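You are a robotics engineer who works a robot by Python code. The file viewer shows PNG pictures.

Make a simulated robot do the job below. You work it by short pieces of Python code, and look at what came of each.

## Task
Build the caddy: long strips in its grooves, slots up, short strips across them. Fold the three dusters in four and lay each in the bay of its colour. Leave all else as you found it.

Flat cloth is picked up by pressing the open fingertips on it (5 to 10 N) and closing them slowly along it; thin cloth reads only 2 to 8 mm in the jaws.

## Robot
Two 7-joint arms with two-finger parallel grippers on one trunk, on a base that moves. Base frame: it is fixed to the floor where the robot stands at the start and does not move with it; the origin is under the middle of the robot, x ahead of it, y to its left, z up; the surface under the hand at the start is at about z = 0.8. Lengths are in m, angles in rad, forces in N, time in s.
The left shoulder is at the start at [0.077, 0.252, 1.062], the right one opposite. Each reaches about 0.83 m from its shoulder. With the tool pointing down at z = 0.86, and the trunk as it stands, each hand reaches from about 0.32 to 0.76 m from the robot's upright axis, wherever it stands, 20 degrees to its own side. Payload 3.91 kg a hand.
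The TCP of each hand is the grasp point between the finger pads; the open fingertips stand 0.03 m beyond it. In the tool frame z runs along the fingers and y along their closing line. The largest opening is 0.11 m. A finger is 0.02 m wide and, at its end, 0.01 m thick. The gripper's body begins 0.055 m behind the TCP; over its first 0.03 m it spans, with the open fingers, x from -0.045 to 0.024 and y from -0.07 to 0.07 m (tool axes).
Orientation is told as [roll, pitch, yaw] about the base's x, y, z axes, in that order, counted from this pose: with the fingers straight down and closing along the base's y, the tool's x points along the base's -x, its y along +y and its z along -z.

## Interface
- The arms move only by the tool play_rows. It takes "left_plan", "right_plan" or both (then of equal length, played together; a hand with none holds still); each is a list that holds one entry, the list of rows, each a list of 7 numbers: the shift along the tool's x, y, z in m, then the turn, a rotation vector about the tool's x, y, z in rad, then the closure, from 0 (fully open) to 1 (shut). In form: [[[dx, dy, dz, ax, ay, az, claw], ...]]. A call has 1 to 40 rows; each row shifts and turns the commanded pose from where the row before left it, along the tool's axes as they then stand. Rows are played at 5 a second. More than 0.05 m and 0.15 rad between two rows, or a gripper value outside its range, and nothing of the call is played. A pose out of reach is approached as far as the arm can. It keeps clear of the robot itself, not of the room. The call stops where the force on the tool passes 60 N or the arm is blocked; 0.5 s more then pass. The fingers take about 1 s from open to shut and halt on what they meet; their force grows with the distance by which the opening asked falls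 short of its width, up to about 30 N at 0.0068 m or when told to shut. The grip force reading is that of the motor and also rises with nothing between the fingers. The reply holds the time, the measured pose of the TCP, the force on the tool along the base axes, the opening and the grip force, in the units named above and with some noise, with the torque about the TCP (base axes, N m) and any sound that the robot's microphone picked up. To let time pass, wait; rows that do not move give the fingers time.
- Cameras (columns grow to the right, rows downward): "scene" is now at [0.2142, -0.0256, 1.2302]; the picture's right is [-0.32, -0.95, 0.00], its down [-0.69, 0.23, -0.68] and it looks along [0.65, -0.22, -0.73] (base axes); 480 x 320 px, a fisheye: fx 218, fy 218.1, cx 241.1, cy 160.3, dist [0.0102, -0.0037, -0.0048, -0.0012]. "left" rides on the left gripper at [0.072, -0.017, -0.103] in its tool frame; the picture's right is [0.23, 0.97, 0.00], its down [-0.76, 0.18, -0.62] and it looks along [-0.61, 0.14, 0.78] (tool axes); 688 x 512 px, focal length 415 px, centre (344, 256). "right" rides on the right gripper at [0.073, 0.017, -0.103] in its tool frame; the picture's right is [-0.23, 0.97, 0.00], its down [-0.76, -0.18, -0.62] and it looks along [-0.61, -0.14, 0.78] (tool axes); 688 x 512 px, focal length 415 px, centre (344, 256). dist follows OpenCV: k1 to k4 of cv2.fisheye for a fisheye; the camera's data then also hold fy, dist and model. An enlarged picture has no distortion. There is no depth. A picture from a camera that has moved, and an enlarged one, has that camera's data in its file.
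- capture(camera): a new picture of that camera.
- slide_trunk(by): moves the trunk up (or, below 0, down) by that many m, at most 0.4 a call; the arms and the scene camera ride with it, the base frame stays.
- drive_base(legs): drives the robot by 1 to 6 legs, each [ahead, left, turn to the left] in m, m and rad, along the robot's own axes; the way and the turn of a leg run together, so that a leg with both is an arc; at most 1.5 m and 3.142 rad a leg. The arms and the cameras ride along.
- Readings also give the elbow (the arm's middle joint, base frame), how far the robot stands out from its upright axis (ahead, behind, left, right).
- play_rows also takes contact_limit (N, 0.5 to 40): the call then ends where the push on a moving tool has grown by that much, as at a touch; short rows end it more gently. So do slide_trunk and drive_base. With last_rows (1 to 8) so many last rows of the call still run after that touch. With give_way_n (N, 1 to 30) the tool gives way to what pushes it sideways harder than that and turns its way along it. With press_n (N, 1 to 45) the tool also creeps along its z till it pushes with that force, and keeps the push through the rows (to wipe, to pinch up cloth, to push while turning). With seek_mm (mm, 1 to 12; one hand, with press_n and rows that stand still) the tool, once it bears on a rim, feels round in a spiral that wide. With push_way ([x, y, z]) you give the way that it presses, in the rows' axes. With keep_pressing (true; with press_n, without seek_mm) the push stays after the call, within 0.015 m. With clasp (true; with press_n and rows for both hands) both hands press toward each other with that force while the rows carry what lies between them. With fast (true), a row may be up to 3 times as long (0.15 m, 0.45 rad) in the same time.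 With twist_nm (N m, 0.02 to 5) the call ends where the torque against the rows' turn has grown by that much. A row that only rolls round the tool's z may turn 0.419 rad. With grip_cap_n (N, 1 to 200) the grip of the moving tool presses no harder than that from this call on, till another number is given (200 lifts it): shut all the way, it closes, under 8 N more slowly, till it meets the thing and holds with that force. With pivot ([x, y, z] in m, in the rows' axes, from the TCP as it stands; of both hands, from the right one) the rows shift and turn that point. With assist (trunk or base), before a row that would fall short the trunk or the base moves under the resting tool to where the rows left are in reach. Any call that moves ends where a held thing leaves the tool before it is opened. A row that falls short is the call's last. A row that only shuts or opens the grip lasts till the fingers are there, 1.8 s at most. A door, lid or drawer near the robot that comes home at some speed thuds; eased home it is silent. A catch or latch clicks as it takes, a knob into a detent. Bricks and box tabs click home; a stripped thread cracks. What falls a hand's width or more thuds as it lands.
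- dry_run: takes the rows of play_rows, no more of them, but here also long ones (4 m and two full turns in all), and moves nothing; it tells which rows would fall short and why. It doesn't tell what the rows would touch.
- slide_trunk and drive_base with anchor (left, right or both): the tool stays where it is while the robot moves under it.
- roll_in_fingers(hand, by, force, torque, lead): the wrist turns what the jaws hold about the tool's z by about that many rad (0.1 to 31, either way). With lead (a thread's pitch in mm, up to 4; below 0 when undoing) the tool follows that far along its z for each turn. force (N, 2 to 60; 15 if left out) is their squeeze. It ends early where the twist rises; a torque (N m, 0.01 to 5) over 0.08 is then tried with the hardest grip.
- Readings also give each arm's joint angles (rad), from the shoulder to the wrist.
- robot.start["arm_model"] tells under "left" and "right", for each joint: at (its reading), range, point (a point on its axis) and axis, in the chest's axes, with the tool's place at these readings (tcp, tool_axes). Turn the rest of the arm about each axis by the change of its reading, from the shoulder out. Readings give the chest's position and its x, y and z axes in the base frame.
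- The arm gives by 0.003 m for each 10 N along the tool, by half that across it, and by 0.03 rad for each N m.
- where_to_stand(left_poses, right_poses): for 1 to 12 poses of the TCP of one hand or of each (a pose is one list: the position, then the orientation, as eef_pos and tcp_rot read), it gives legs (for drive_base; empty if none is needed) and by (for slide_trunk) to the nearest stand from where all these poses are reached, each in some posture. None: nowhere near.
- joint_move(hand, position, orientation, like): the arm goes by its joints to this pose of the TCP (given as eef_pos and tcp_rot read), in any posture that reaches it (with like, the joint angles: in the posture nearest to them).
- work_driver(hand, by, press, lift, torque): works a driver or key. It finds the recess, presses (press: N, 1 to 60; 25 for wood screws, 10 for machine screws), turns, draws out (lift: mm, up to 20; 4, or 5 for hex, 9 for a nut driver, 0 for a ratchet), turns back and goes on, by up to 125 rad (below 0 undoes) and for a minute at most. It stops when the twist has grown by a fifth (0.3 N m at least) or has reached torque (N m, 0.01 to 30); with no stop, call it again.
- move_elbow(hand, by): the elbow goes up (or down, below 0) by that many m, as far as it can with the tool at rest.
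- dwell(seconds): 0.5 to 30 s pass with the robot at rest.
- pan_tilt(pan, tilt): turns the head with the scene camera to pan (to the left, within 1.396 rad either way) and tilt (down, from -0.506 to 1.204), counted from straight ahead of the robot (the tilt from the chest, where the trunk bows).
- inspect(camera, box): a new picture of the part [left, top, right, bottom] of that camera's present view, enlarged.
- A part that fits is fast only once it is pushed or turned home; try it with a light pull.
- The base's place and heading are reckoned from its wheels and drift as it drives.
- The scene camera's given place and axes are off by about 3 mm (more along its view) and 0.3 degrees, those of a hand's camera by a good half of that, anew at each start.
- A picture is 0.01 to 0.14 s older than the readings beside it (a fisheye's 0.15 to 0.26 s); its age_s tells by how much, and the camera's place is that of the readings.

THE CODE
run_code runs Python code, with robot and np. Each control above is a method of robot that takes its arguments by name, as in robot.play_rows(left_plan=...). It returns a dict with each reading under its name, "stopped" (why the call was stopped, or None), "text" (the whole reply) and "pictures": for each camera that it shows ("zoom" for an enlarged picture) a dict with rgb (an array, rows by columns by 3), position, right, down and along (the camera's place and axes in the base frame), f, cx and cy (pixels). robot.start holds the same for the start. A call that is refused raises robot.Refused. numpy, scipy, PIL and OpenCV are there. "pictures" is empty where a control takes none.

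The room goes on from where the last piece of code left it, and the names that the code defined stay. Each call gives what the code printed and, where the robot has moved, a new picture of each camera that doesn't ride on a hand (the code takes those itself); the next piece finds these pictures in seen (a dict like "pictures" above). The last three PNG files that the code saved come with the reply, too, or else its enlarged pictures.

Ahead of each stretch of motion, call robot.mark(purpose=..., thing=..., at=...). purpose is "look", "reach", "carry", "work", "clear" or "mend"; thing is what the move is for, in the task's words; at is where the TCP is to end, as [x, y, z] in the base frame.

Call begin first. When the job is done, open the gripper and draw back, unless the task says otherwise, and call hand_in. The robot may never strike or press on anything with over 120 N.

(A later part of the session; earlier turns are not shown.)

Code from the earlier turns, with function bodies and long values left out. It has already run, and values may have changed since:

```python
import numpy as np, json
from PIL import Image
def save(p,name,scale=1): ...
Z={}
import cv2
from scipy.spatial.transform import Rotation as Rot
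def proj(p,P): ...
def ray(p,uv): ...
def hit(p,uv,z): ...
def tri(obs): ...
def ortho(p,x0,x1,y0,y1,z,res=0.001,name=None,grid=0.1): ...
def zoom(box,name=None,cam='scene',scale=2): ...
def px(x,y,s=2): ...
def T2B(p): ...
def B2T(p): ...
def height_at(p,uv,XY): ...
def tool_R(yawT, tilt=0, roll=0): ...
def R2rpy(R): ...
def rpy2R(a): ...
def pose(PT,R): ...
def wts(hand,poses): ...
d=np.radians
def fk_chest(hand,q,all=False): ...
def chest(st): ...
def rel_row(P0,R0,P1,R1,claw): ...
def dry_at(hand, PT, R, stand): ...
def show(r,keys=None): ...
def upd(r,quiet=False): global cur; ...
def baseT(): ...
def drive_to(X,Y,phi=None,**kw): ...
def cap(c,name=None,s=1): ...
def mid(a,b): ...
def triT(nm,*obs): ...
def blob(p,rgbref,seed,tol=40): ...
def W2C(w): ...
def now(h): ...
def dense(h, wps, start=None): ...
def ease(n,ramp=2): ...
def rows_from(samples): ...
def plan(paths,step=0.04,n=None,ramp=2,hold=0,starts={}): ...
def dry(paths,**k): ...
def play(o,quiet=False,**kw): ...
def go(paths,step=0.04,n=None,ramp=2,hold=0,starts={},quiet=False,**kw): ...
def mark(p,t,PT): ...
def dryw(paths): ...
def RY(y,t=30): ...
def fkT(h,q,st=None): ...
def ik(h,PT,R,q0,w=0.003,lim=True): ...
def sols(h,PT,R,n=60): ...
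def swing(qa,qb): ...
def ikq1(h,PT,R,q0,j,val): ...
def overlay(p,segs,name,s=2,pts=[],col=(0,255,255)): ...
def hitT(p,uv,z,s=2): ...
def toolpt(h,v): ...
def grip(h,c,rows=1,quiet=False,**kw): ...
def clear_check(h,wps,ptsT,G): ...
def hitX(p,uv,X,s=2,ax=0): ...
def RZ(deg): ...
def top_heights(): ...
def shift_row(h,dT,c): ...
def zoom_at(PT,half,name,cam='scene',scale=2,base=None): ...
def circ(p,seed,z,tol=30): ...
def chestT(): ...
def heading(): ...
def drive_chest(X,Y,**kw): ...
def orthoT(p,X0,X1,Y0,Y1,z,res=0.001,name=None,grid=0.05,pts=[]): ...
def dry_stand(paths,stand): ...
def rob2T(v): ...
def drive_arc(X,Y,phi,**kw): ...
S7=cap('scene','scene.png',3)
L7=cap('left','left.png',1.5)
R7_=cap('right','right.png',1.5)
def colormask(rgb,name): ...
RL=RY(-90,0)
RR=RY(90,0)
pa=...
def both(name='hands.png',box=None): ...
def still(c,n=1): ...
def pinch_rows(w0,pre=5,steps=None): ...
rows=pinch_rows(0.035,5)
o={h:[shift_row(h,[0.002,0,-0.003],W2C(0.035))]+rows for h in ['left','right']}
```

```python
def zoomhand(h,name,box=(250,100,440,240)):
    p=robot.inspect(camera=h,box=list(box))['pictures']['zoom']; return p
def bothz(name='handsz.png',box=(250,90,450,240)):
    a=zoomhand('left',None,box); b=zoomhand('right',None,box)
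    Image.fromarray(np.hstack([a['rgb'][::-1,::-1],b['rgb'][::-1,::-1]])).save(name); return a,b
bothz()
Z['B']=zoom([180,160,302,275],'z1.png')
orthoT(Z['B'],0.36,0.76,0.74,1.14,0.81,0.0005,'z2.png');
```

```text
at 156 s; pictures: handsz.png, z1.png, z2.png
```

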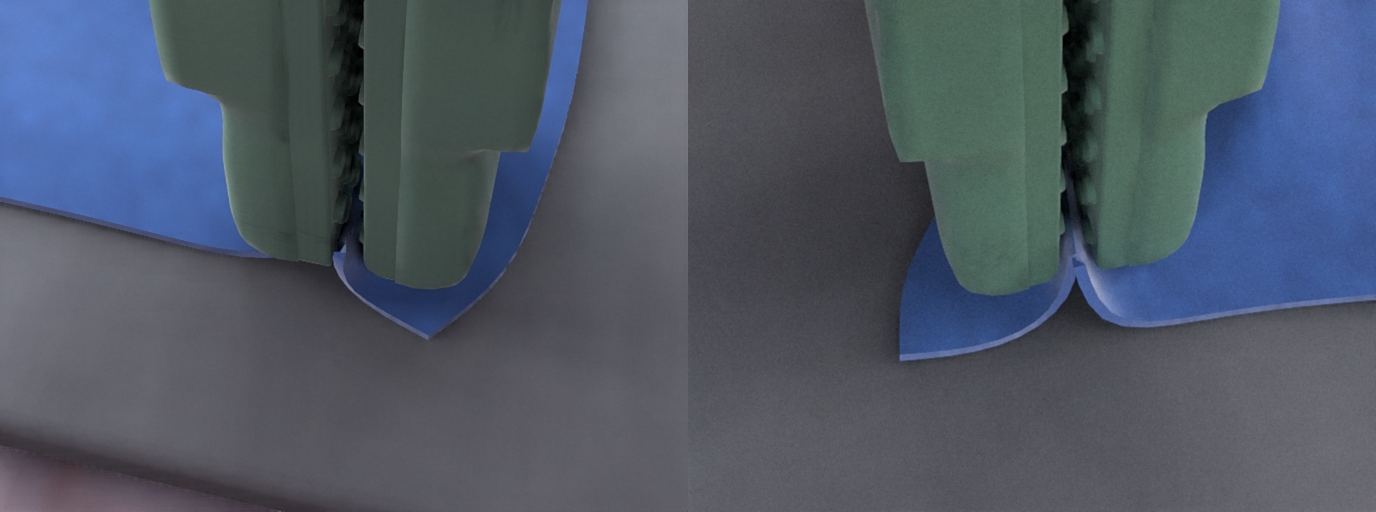

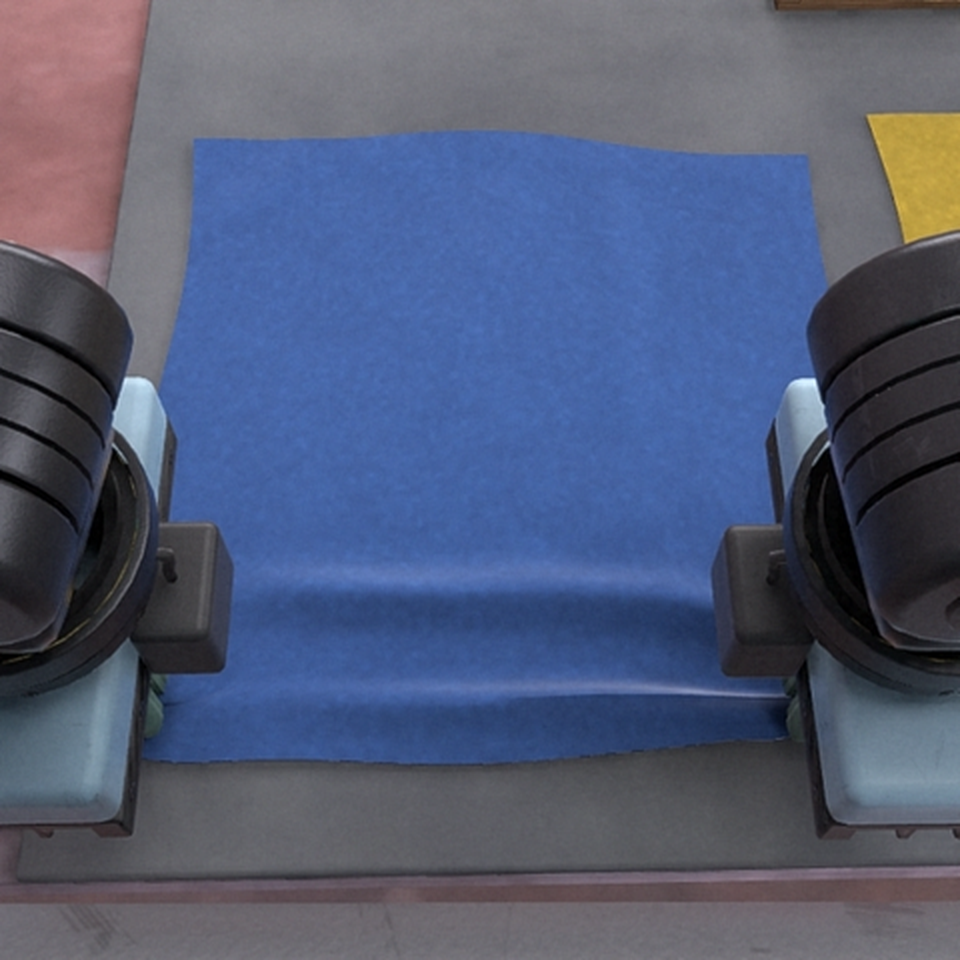

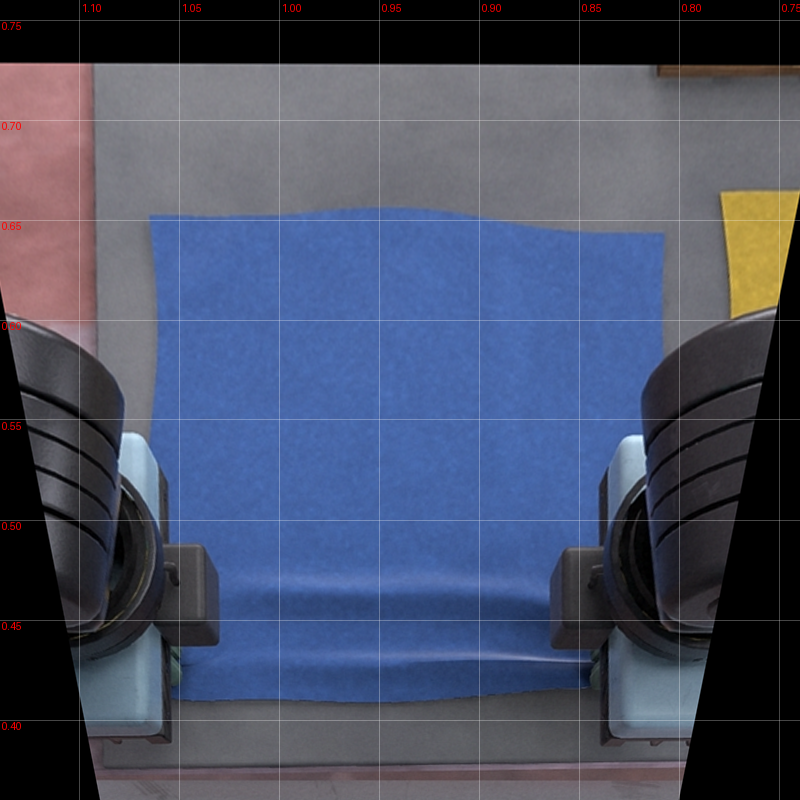

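```python
def RAX(axT,deg): return Rot.from_rotvec(T2B(axT)/np.linalg.norm(axT)*d(deg)).as_matrix()
def tip(h): P,R=now(h); return P+B2T(R[:,2])*0.03
def from_tip(Tp,R): return np.array(Tp,float)-B2T(R[:,2])*0.03
def arc_path(h,end,apex,lean,R0=None,n=7,first=0.0):
    T0=tip(h); R0=now(h)[1] if R0 is None else R0; end=np.array(end,float)
    u=end-T0; u[2]=0; u/=np.linalg.norm(u); ax=np.cross([0,0,1],u); w=[]
    for k in range(1,n+1):
        a=np.pi*k/n; s=(1-np.cos(a))/2
        Tp=T0+(end-T0)*s+np.array([0,0,apex*np.sin(a)])
        R=RAX(ax,lean*max(0,(k/n-0.15)/0.85))@R0
        w.append((from_tip(Tp,R),R,None))
    return w
print(tip('left'),tip('right'))
pa={'left':arc_path('left',[0.606,1.054,0.826],0.065,30,RL),'right':arc_path('right',[0.587,0.822,0.826],0.062,30,RR)}
o=dry(pa,step=0.018,hold=1)
mark('work','blue duster',pa['right'][-1][0])
play(o)
La,Ra=both()
Z['B']=zoom([180,150,302,265],'z1.png')
```

```text
[0.4217 1.0599 0.8085] [0.4227 0.8307 0.8089]
rows 17
every row is in reach
t 159.2 stopped None
left T [0.6215 1.0528 0.8496] rpy [-0.533, 0.01, -2.387] F [-2.6, -2.0, -0.4] Tq [-0.12, 0.15, 0.11] w 0.0017 g 21.7 q [1.67, 0.248, -1.496, 1.044, 1.686, -1.794, -0.749] elb [0.487 1.249 1.068]
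right T [0.6021 0.8215 0.8503] rpy [0.522, -0.032, 0.743] F [4.0, 2.3, -2.9] Tq [0.22, 0.12, -0.02] w 0.0023 g 28.7 q [1.62, 0.354, -1.428, 1.213, 1.663, -1.782, -0.695] elb [0.474 0.606 1.057]
base T [0.1128 0.9462] phi -0.16 chest [0.7937, 0.5372, 1.1758] trunk [-0.428, 0.086] out [0.67, 0.28, 0.38, 0.41]
   left joints allow a turn about the tool's z of : [2.269, -3.84]
   right joints allow a turn about the tool's z of : [3.665, -2.269]
at 159 s; pictures: scene, hands.png, z1.png
```

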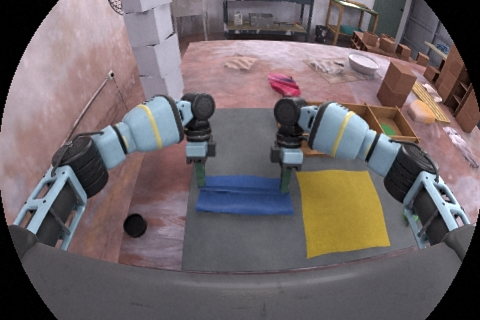

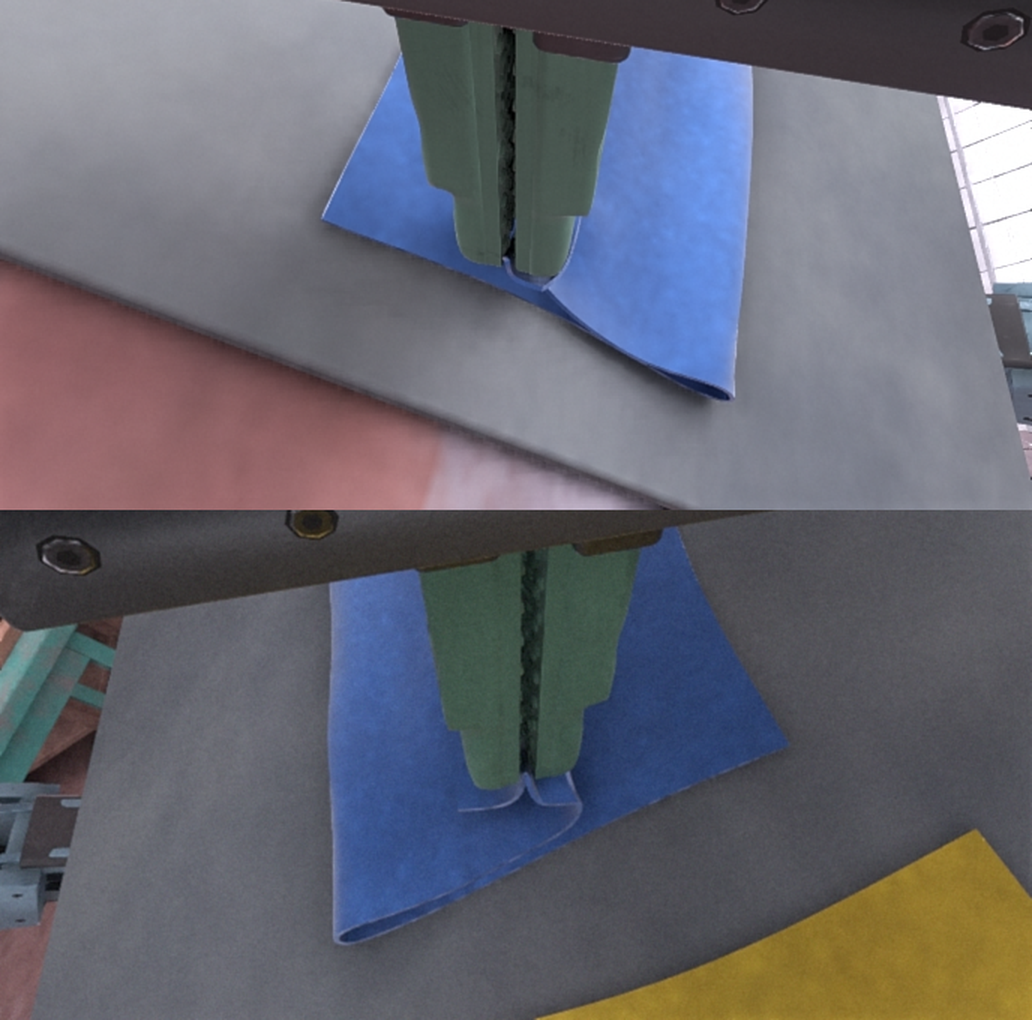

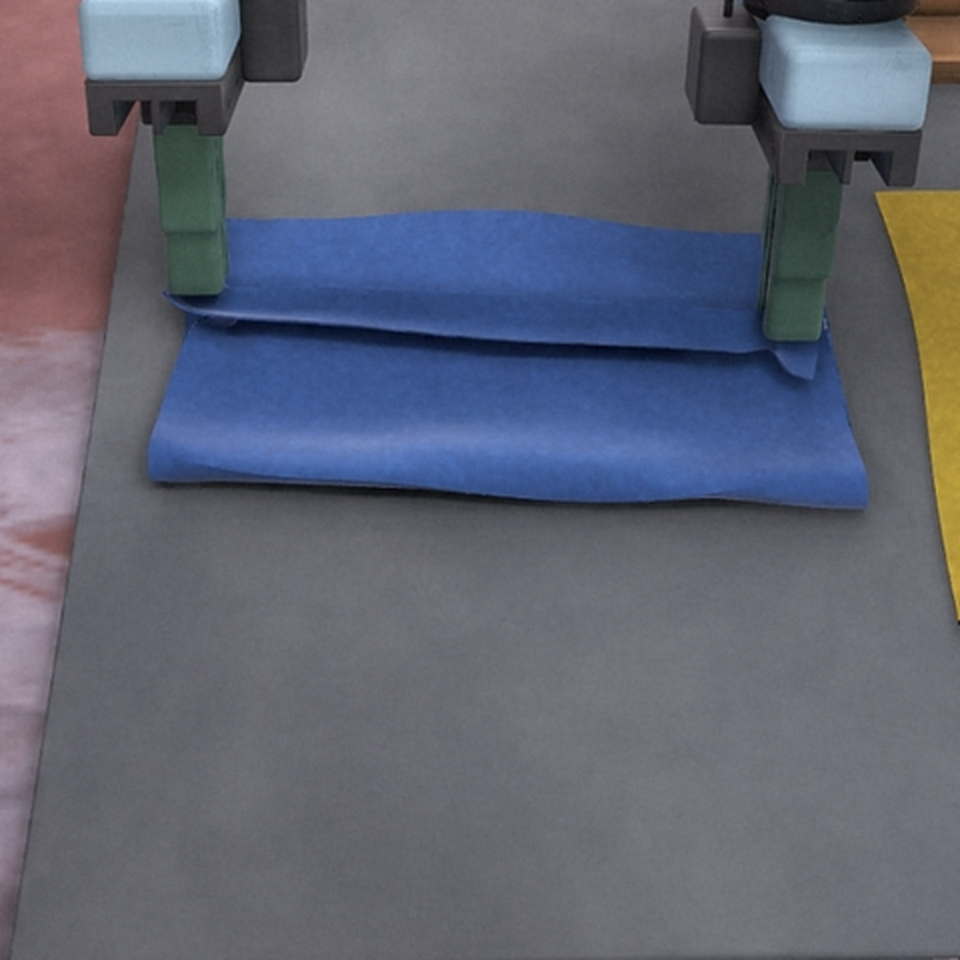

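```python
def hv(u,v,hand): # pixel in the stacked, flipped picture -> camera pixel
    if hand=='right': v-=510
    return (687-((u+0.5)/1.5-0.5),339-((v+0.5)/1.5-0.5))
def hh(p,u,v,hand,z): return B2T(hit(p,hv(u,v,hand),z))
print('left far',hh(La,322,218,'left',0.81),'fold',hh(La,735,399,'left',0.812))
print('right far',hh(Ra,789,745,'right',0.81),'fold',hh(Ra,335,940,'right',0.812))
print('scene fold',[hitT(Z['B'],uv,0.813) for uv in [(150,481),(550,501),(866,510)]],'far',[hitT(Z['B'],uv,0.81) for uv in [(230,217),(500,210),(760,235)]])
print(tip('left'),tip('right'))
```

```text
left far [0.6471 1.0645 0.81  ] fold [0.5209 1.063  0.812 ]
right far [0.6404 0.8    0.81  ] fold [0.5168 0.8014 0.812 ]
scene fold [array([0.5337, 1.0653, 0.813 ]), array([0.5256, 0.9199, 0.813 ]), array([0.5218, 0.8063, 0.813 ])] far [array([0.6519, 1.0482, 0.81  ]), array([0.655 , 0.9366, 0.81  ]), array([0.6423, 0.8301, 0.81  ])]
[0.6062 1.0531 0.8238] [0.5872 0.8226 0.8243]
at 159 s; pictures: none, as the robot has not moved
```

```python
mark('clear','blue duster',now('right')[0])
o={}
for h in ['left','right']:
    P,R=now(h); y=B2T(R[:,1]); y=y*np.sign(y[2])   # toward the upper (near) finger
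    o[h]=[shift_row(h,y*0.007,W2C(0.02)),shift_row(h,y*0.010,W2C(0.04)),[0,0,0,0,0,0,W2C(0.04)]]
play(o)
La,Ra=both()
Z['B']=zoom([180,150,302,265],'z1.png')
```

```text
t 160.0 stopped None
left T [0.6064 1.0542 0.8574] rpy [-0.531, 0.019, -2.39] F [0.8, 0.6, -0.1] Tq [-0.07, 0.09, 0.06] w 0.0397 g 0.0 q [1.667, 0.293, -1.485, 1.155, 1.691, -1.799, -0.677] elb [0.485 1.264 1.068]
right T [0.5866 0.8198 0.8583] rpy [0.52, -0.023, 0.744] F [0.8, -0.2, -3.1] Tq [0.18, 0.24, 0.04] w 0.0403 g 0.0 q [1.614, 0.394, -1.419, 1.316, 1.672, -1.789, -0.628] elb [0.47  0.592 1.057]
base T [0.1127 0.9463] phi -0.16 chest [0.7934, 0.5374, 1.1758] trunk [-0.428, 0.086] out [0.65, 0.28, 0.39, 0.42]
   left joints allow a turn about the tool's z of : [2.269, -3.665]
   right joints allow a turn about the tool's z of : [3.665, -2.269]
at 160 s; pictures: scene, hands.png, z1.png
```

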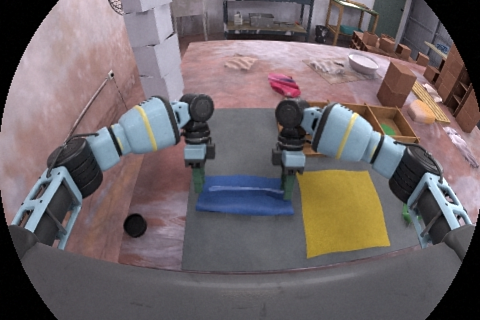

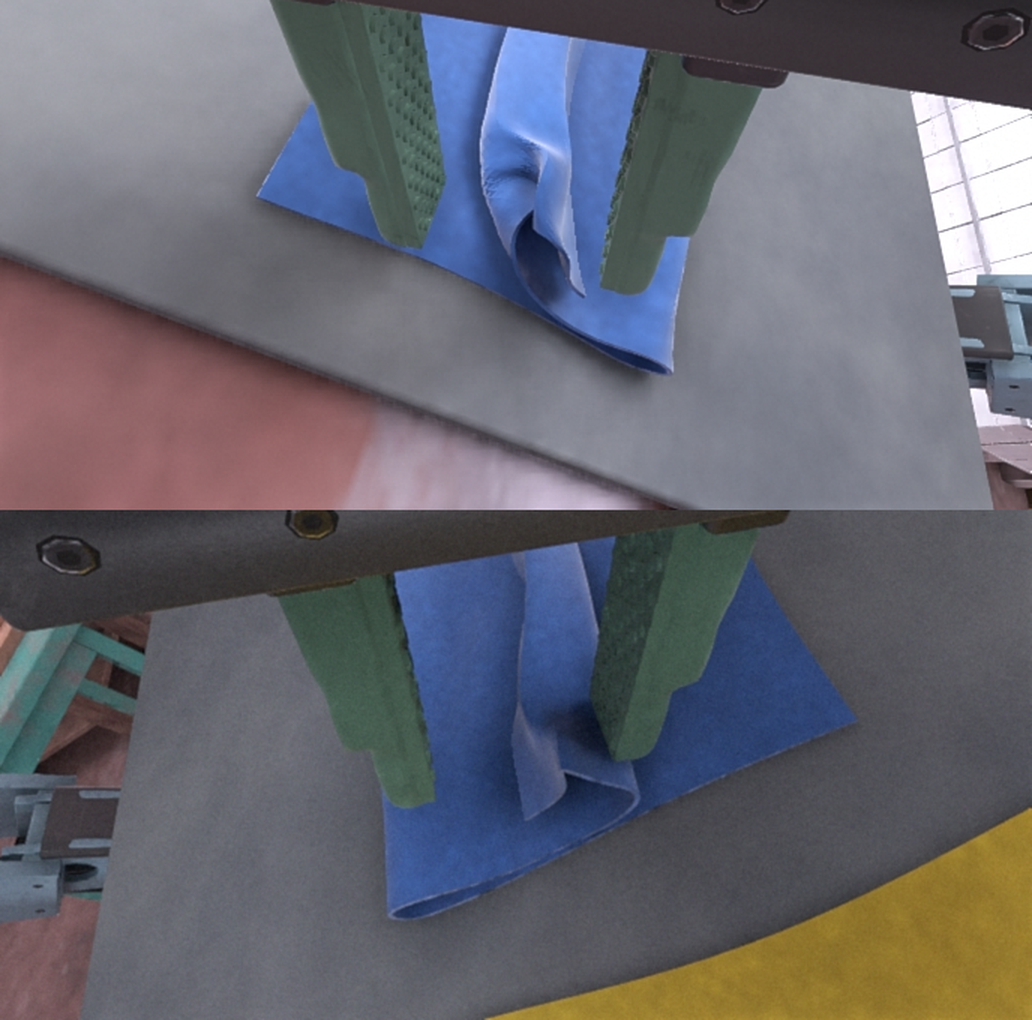

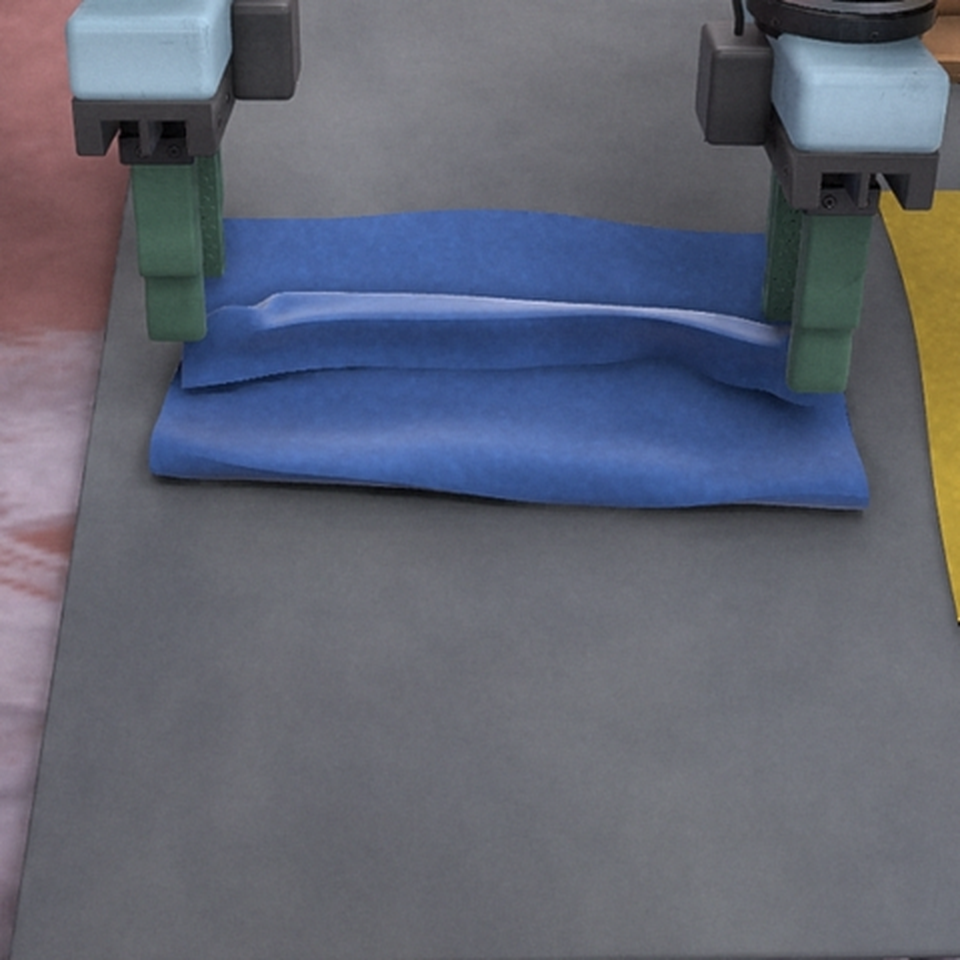

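```python
triT('L hem corner',(La,hv(584,296,'left')),(Z['B'],px(183,387)))
for z in [0.813,0.817,0.822]:
    print(z,'L',hh(La,584,296,'left',z),'R',hh(Ra,524,819,'right',z),'R curl front',hh(Ra,638,800,'right',z),'L curl front',hh(La,512,250,'left',z))
print('scene hem',[hitT(Z['B'],uv,0.816) for uv in [(183,387),(330,368),(640,360),(790,400)]])
bothz(box=(230,60,470,240));
```

```text
L hem corner [0.5648 1.057  0.8241] [array([1.1, 4.7]), array([-2.1,  1.3])]
0.813 L [0.5573 1.0531 0.813 ] R [0.5592 0.8107 0.813 ] R curl front [0.5891 0.8028 0.813 ] L curl front [0.5823 1.0501 0.813 ]
0.817 L [0.5597 1.0551 0.817 ] R [0.5609 0.8089 0.817 ] R curl front [0.59   0.8012 0.817 ] L curl front [0.584  1.0521 0.817 ]
0.822 L [0.5627 1.0576 0.822 ] R [0.5631 0.8066 0.822 ] R curl front [0.5911 0.7992 0.822 ] L curl front [0.5862 1.0547 0.822 ]
scene hem [array([0.5702, 1.0572, 0.816 ]), array([0.5782, 1.0022, 0.816 ]), array([0.5813, 0.8839, 0.816 ]), array([0.5642, 0.8287, 0.816 ])]
at 160 s; pictures: handsz.png
```

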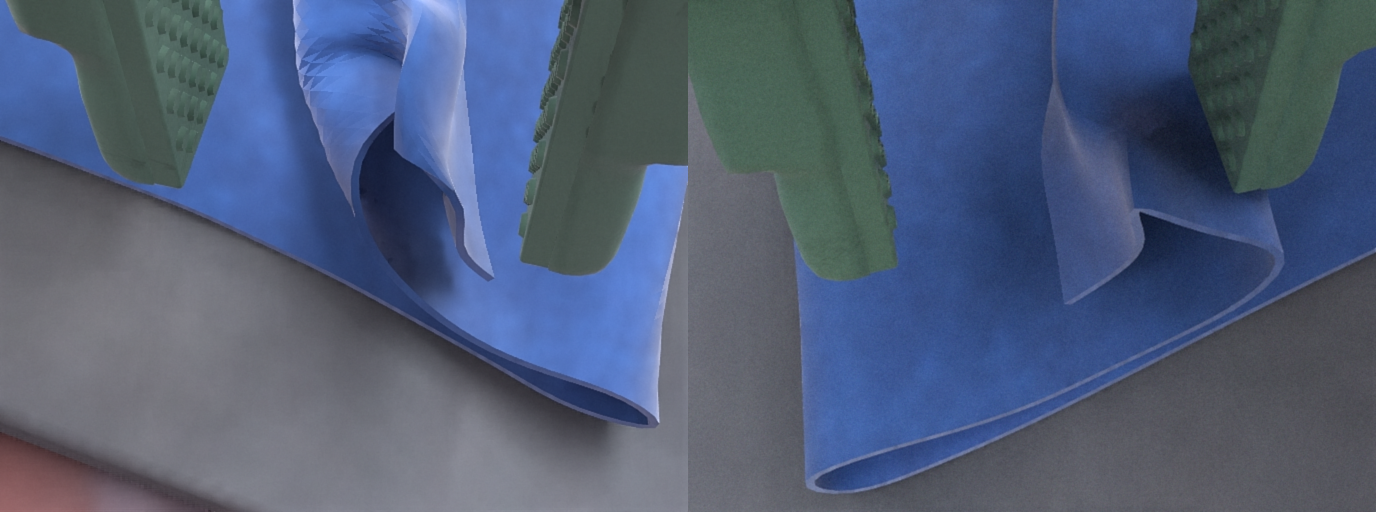

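```python
def by_near(Xpad,Y,z,w,lean,R0,u=np.array([1.,0,0])):
    R=RAX(np.cross([0,0,1],u),lean)@R0; y=B2T(R[:,1]); y=y*np.sign(y@u)
    Tp=np.array([Xpad,Y,z])+y*w/2
    return (from_tip(Tp,R),R,W2C(w))
pa={}
for h,Y,R0,Xe in [('left',1.052,RL,0.652),('right',0.818,RR,0.646)]:
    pa[h]=[by_near(0.551,Y,0.833,0.056,15,R0),by_near(0.551,Y,0.817,0.06,0,R0),by_near(0.585,Y,0.815,0.052,0,R0),by_near(0.615,Y,0.815,0.045,0,R0)]
mark('work','blue duster',pa['right'][-1][0])
o=dry(pa,step=0.014,ramp=1); play(o)
La,Ra=both()
Z['B']=zoom([180,150,302,265],'z1.png')
```

```text
rows 20
every row is in reach
t 165.0 stopped None
left T [0.6375 1.0517 0.8448] rpy [0.002, 0.001, -2.386] F [-0.4, 0.5, 0.1] Tq [-0.07, -0.05, -0.02] w 0.0467 g 0.1 q [1.696, 0.435, -1.559, 1.524, 1.312, -1.452, -0.466] elb [0.475 1.31  1.079]
right T [0.6375 0.8189 0.8449] rpy [0.003, 0.0, 0.756] F [-0.3, 0.6, 1.6] Tq [0.06, 0.03, -0.01] w 0.0467 g 0.4 q [1.639, 0.478, -1.471, 1.545, 1.271, -1.501, -0.511] elb [0.463 0.566 1.065]
base T [0.1128 0.9462] phi -0.16 chest [0.7936, 0.5374, 1.1753] trunk [-0.428, 0.086] out [0.58, 0.28, 0.43, 0.45]
   left joints allow a turn about the tool's z of : [2.443, -3.84]
   right joints allow a turn about the tool's z of : [3.84, -2.443]
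at 165 s; pictures: scene, hands.png, z1.png
```

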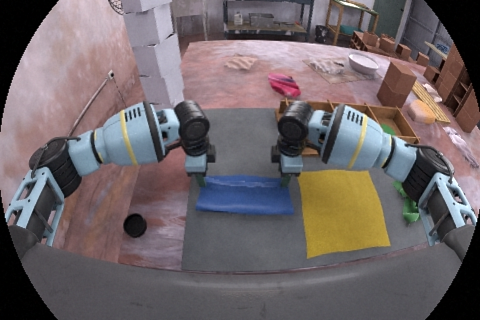

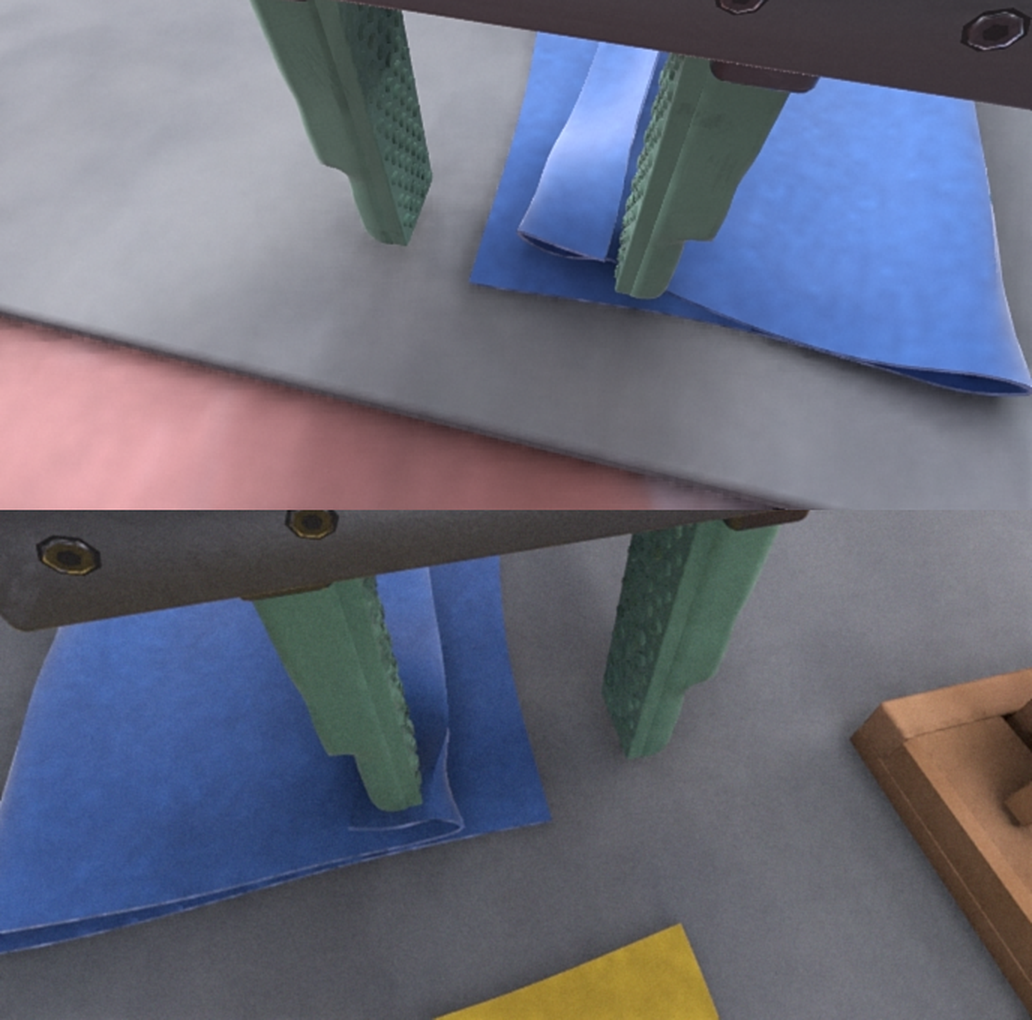

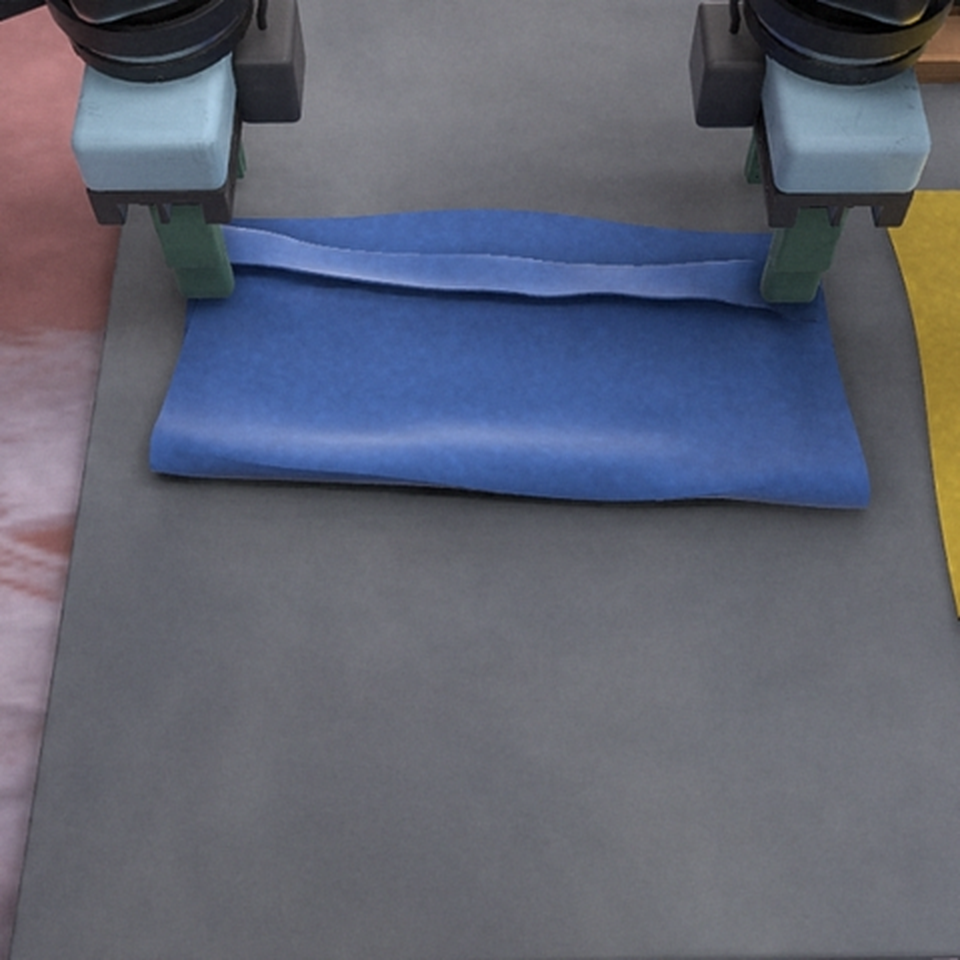

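```python
pa={}
for h,Y,R0,Xe in [('left',1.052,RL,0.664),('right',0.8185,RR,0.658)]:
    pa[h]=[by_near(Xe,Y,0.8145,0.03,0,R0)]
mark('work','blue duster',pa['right'][-1][0])
go(pa,step=0.012,ramp=1)
La,Ra=both()
Z['B']=zoom([180,150,302,265],'z1.png')
```

```text
t 166.5 stopped None
left T [0.679  1.0517 0.8445] rpy [0.0, 0.002, -2.388] F [-0.1, 0.8, 0.0] Tq [-0.11, -0.02, -0.01] w 0.0317 g 0.0 q [1.707, 0.36, -1.536, 1.316, 1.333, -1.447, -0.602] elb [0.483 1.286 1.08 ]
right T [0.6725 0.8187 0.8435] rpy [0.003, -0.002, 0.756] F [0.2, 0.1, -0.3] Tq [-0.02, 0.04, 0.0] w 0.0318 g 0.0 q [1.651, 0.414, -1.457, 1.372, 1.279, -1.491, -0.621] elb [0.473 0.587 1.067]
base T [0.1128 0.9462] phi -0.16 chest [0.7936, 0.5372, 1.1753] trunk [-0.428, 0.086] out [0.62, 0.28, 0.41, 0.43]
   left joints allow a turn about the tool's z of : [2.269, -3.665]
   right joints allow a turn about the tool's z of : [4.014, -2.269]
at 166 s; pictures: scene, hands.png, z1.png
```

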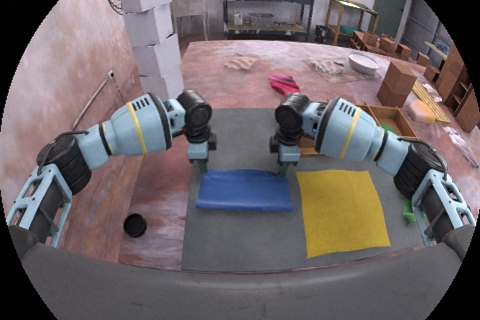

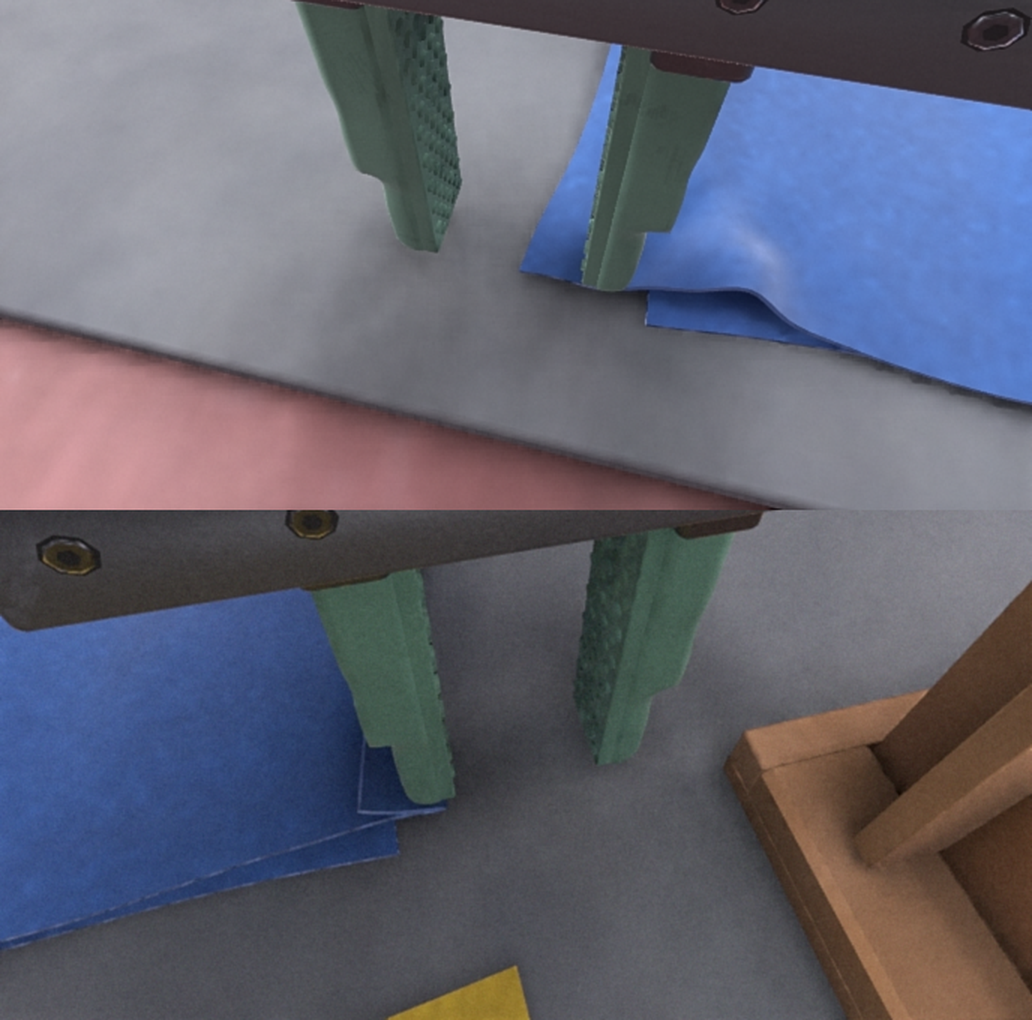

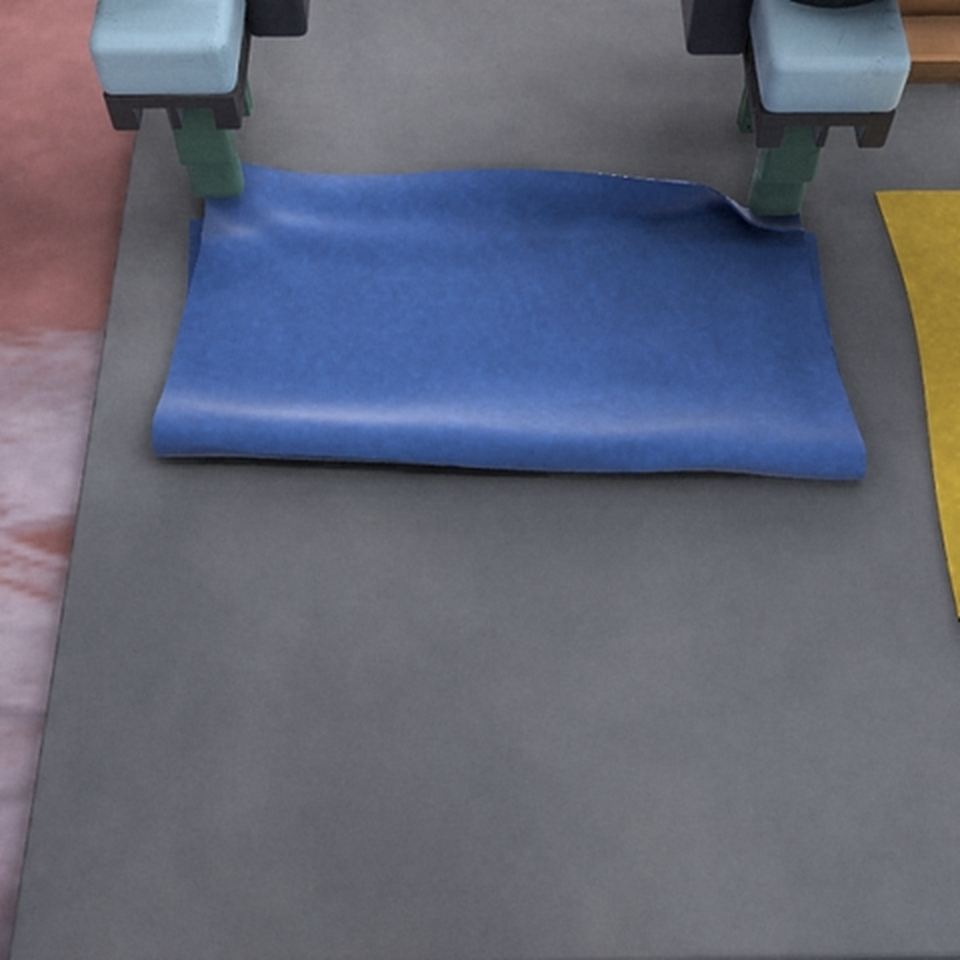

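```python
pa={}
for h,Y,R0,Xf in [('left',1.035,RL,0.56),('right',0.835,RR,0.556)]:
    P,R=now(h)
    pa[h]=[(P+[0,0,0.018],R0,None),([(P[0]+Xf)/2,(P[1]+Y)/2,0.872],R0,W2C(0.014)),([Xf+0.003,Y,0.858],R0,W2C(0.012)),([Xf,Y,0.841],R0,None)]
mark('mend','blue duster',pa['right'][-1][0])
go(pa,step=0.025,ramp=2)
La,Ra=both()
Z['B']=zoom([180,150,302,265],'z1.png')
```

```text
t 168.8 stopped None
left T [0.56   1.0349 0.8407] rpy [0.002, 0.0, -2.379] F [0.1, 0.6, 0.4] Tq [-0.08, 0.01, 0.0] w 0.0137 g 0.0 q [1.653, 0.485, -1.581, 1.815, 1.244, -1.484, -0.216] elb [0.465 1.326 1.067]
right T [0.5572 0.8343 0.8423] rpy [-0.002, -0.002, 0.756] F [1.3, -1.9, 5.4] Tq [0.02, 0.03, 0.01] w 0.0134 g 0.0 q [1.588, 0.546, -1.501, 1.859, 1.208, -1.532, -0.265] elb [0.449 0.546 1.054]
base T [0.1128 0.9462] phi -0.16 chest [0.7935, 0.5373, 1.1756] trunk [-0.428, 0.086] out [0.5, 0.28, 0.44, 0.46]
   left joints allow a turn about the tool's z of : [2.793, -3.491]
   right joints allow a turn about the tool's z of : [3.491, -2.793]
at 169 s; pictures: scene, hands.png, z1.png
```

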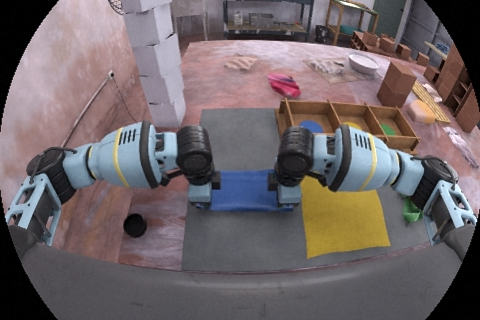

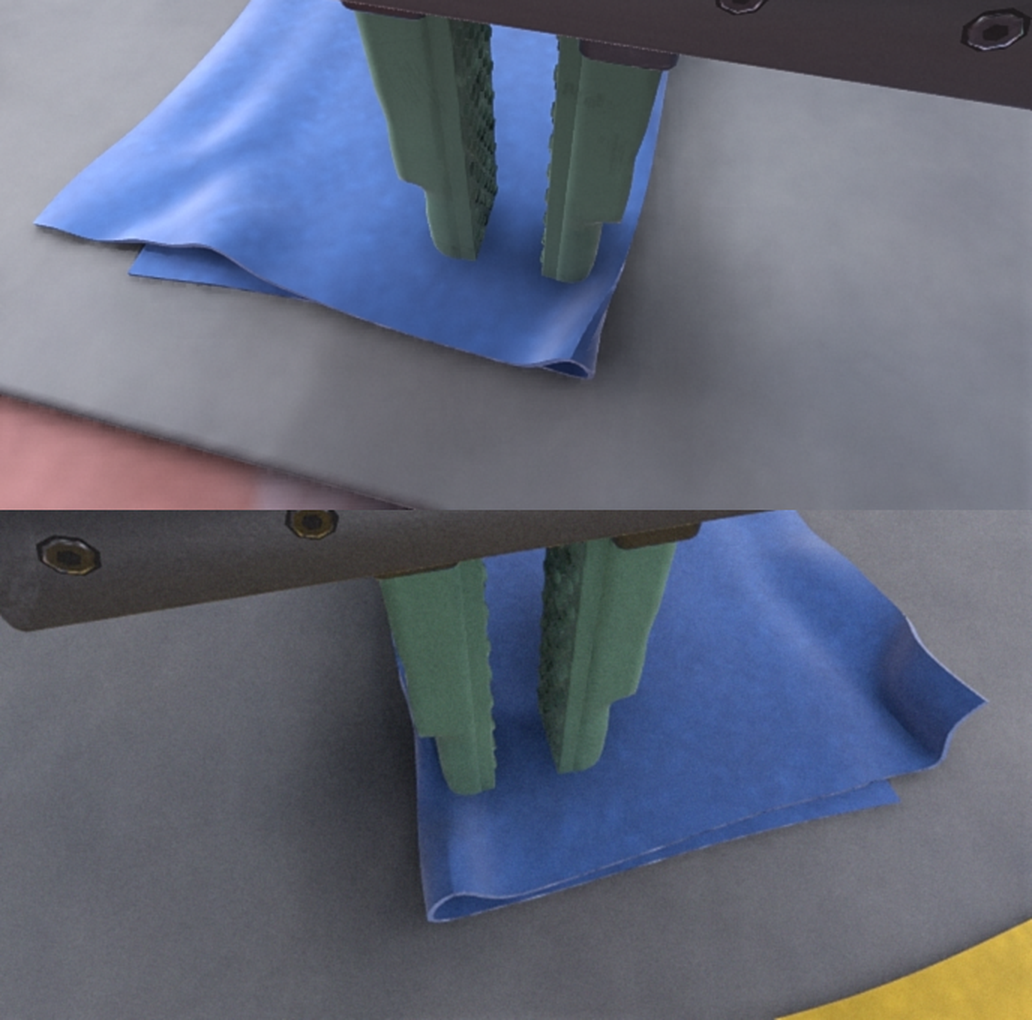

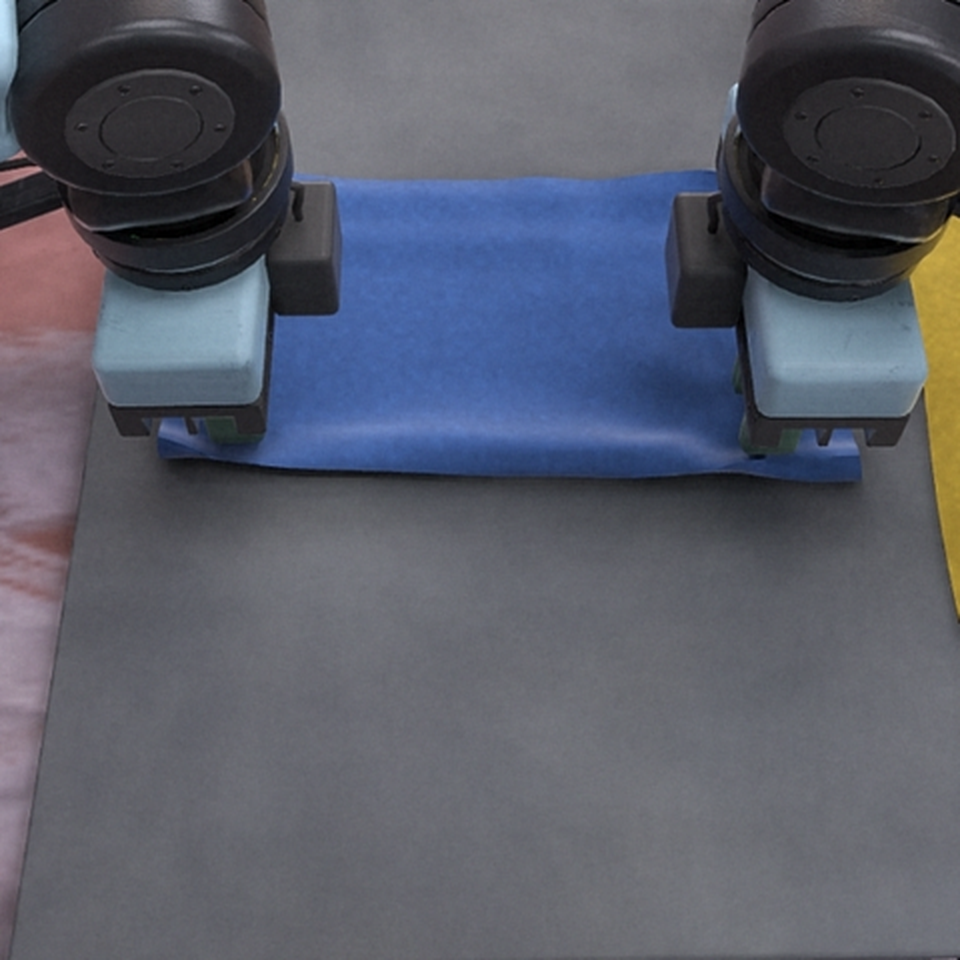

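```python
c=W2C(0.012)
o={'left':[shift_row('left',[0,0,0],c)]+[shift_row('left',[-0.0075,0,0],c)]*3,'right':[shift_row('right',[0,0,0.0027],c)]+[shift_row('right',[-0.0075,0,0],c)]*3}
mark('mend','blue duster',now('right')[0]+[-0.022,0,0])
play(o)
La,Ra=both()
Z['B']=zoom([180,150,302,265],'z1.png')
```

```text
t 170.4 stopped None
left T [0.5379 1.0349 0.8415] rpy [0.003, 0.0, -2.387] F [0.5, 0.4, 0.2] Tq [-0.05, 0.06, -0.01] w 0.0107 g 0.1 q [1.641, 0.506, -1.59, 1.899, 1.223, -1.494, -0.161] elb [0.461 1.332 1.065]
right T [0.5335 0.834  0.8431] rpy [0.0, 0.0, 0.756] F [0.1, -0.1, -0.2] Tq [0.01, 0.03, 0.0] w 0.0138 g 0.2 q [1.587, 0.569, -1.524, 1.944, 1.199, -1.536, -0.199] elb [0.446 0.539 1.055]
base T [0.1128 0.9462] phi -0.16 chest [0.7935, 0.5373, 1.1757] trunk [-0.428, 0.086] out [0.48, 0.28, 0.45, 0.46]
   left joints allow a turn about the tool's z of : [2.793, -3.491]
   right joints allow a turn about the tool's z of : [3.491, -2.793]
at 170 s; pictures: scene, hands.png, z1.png
```

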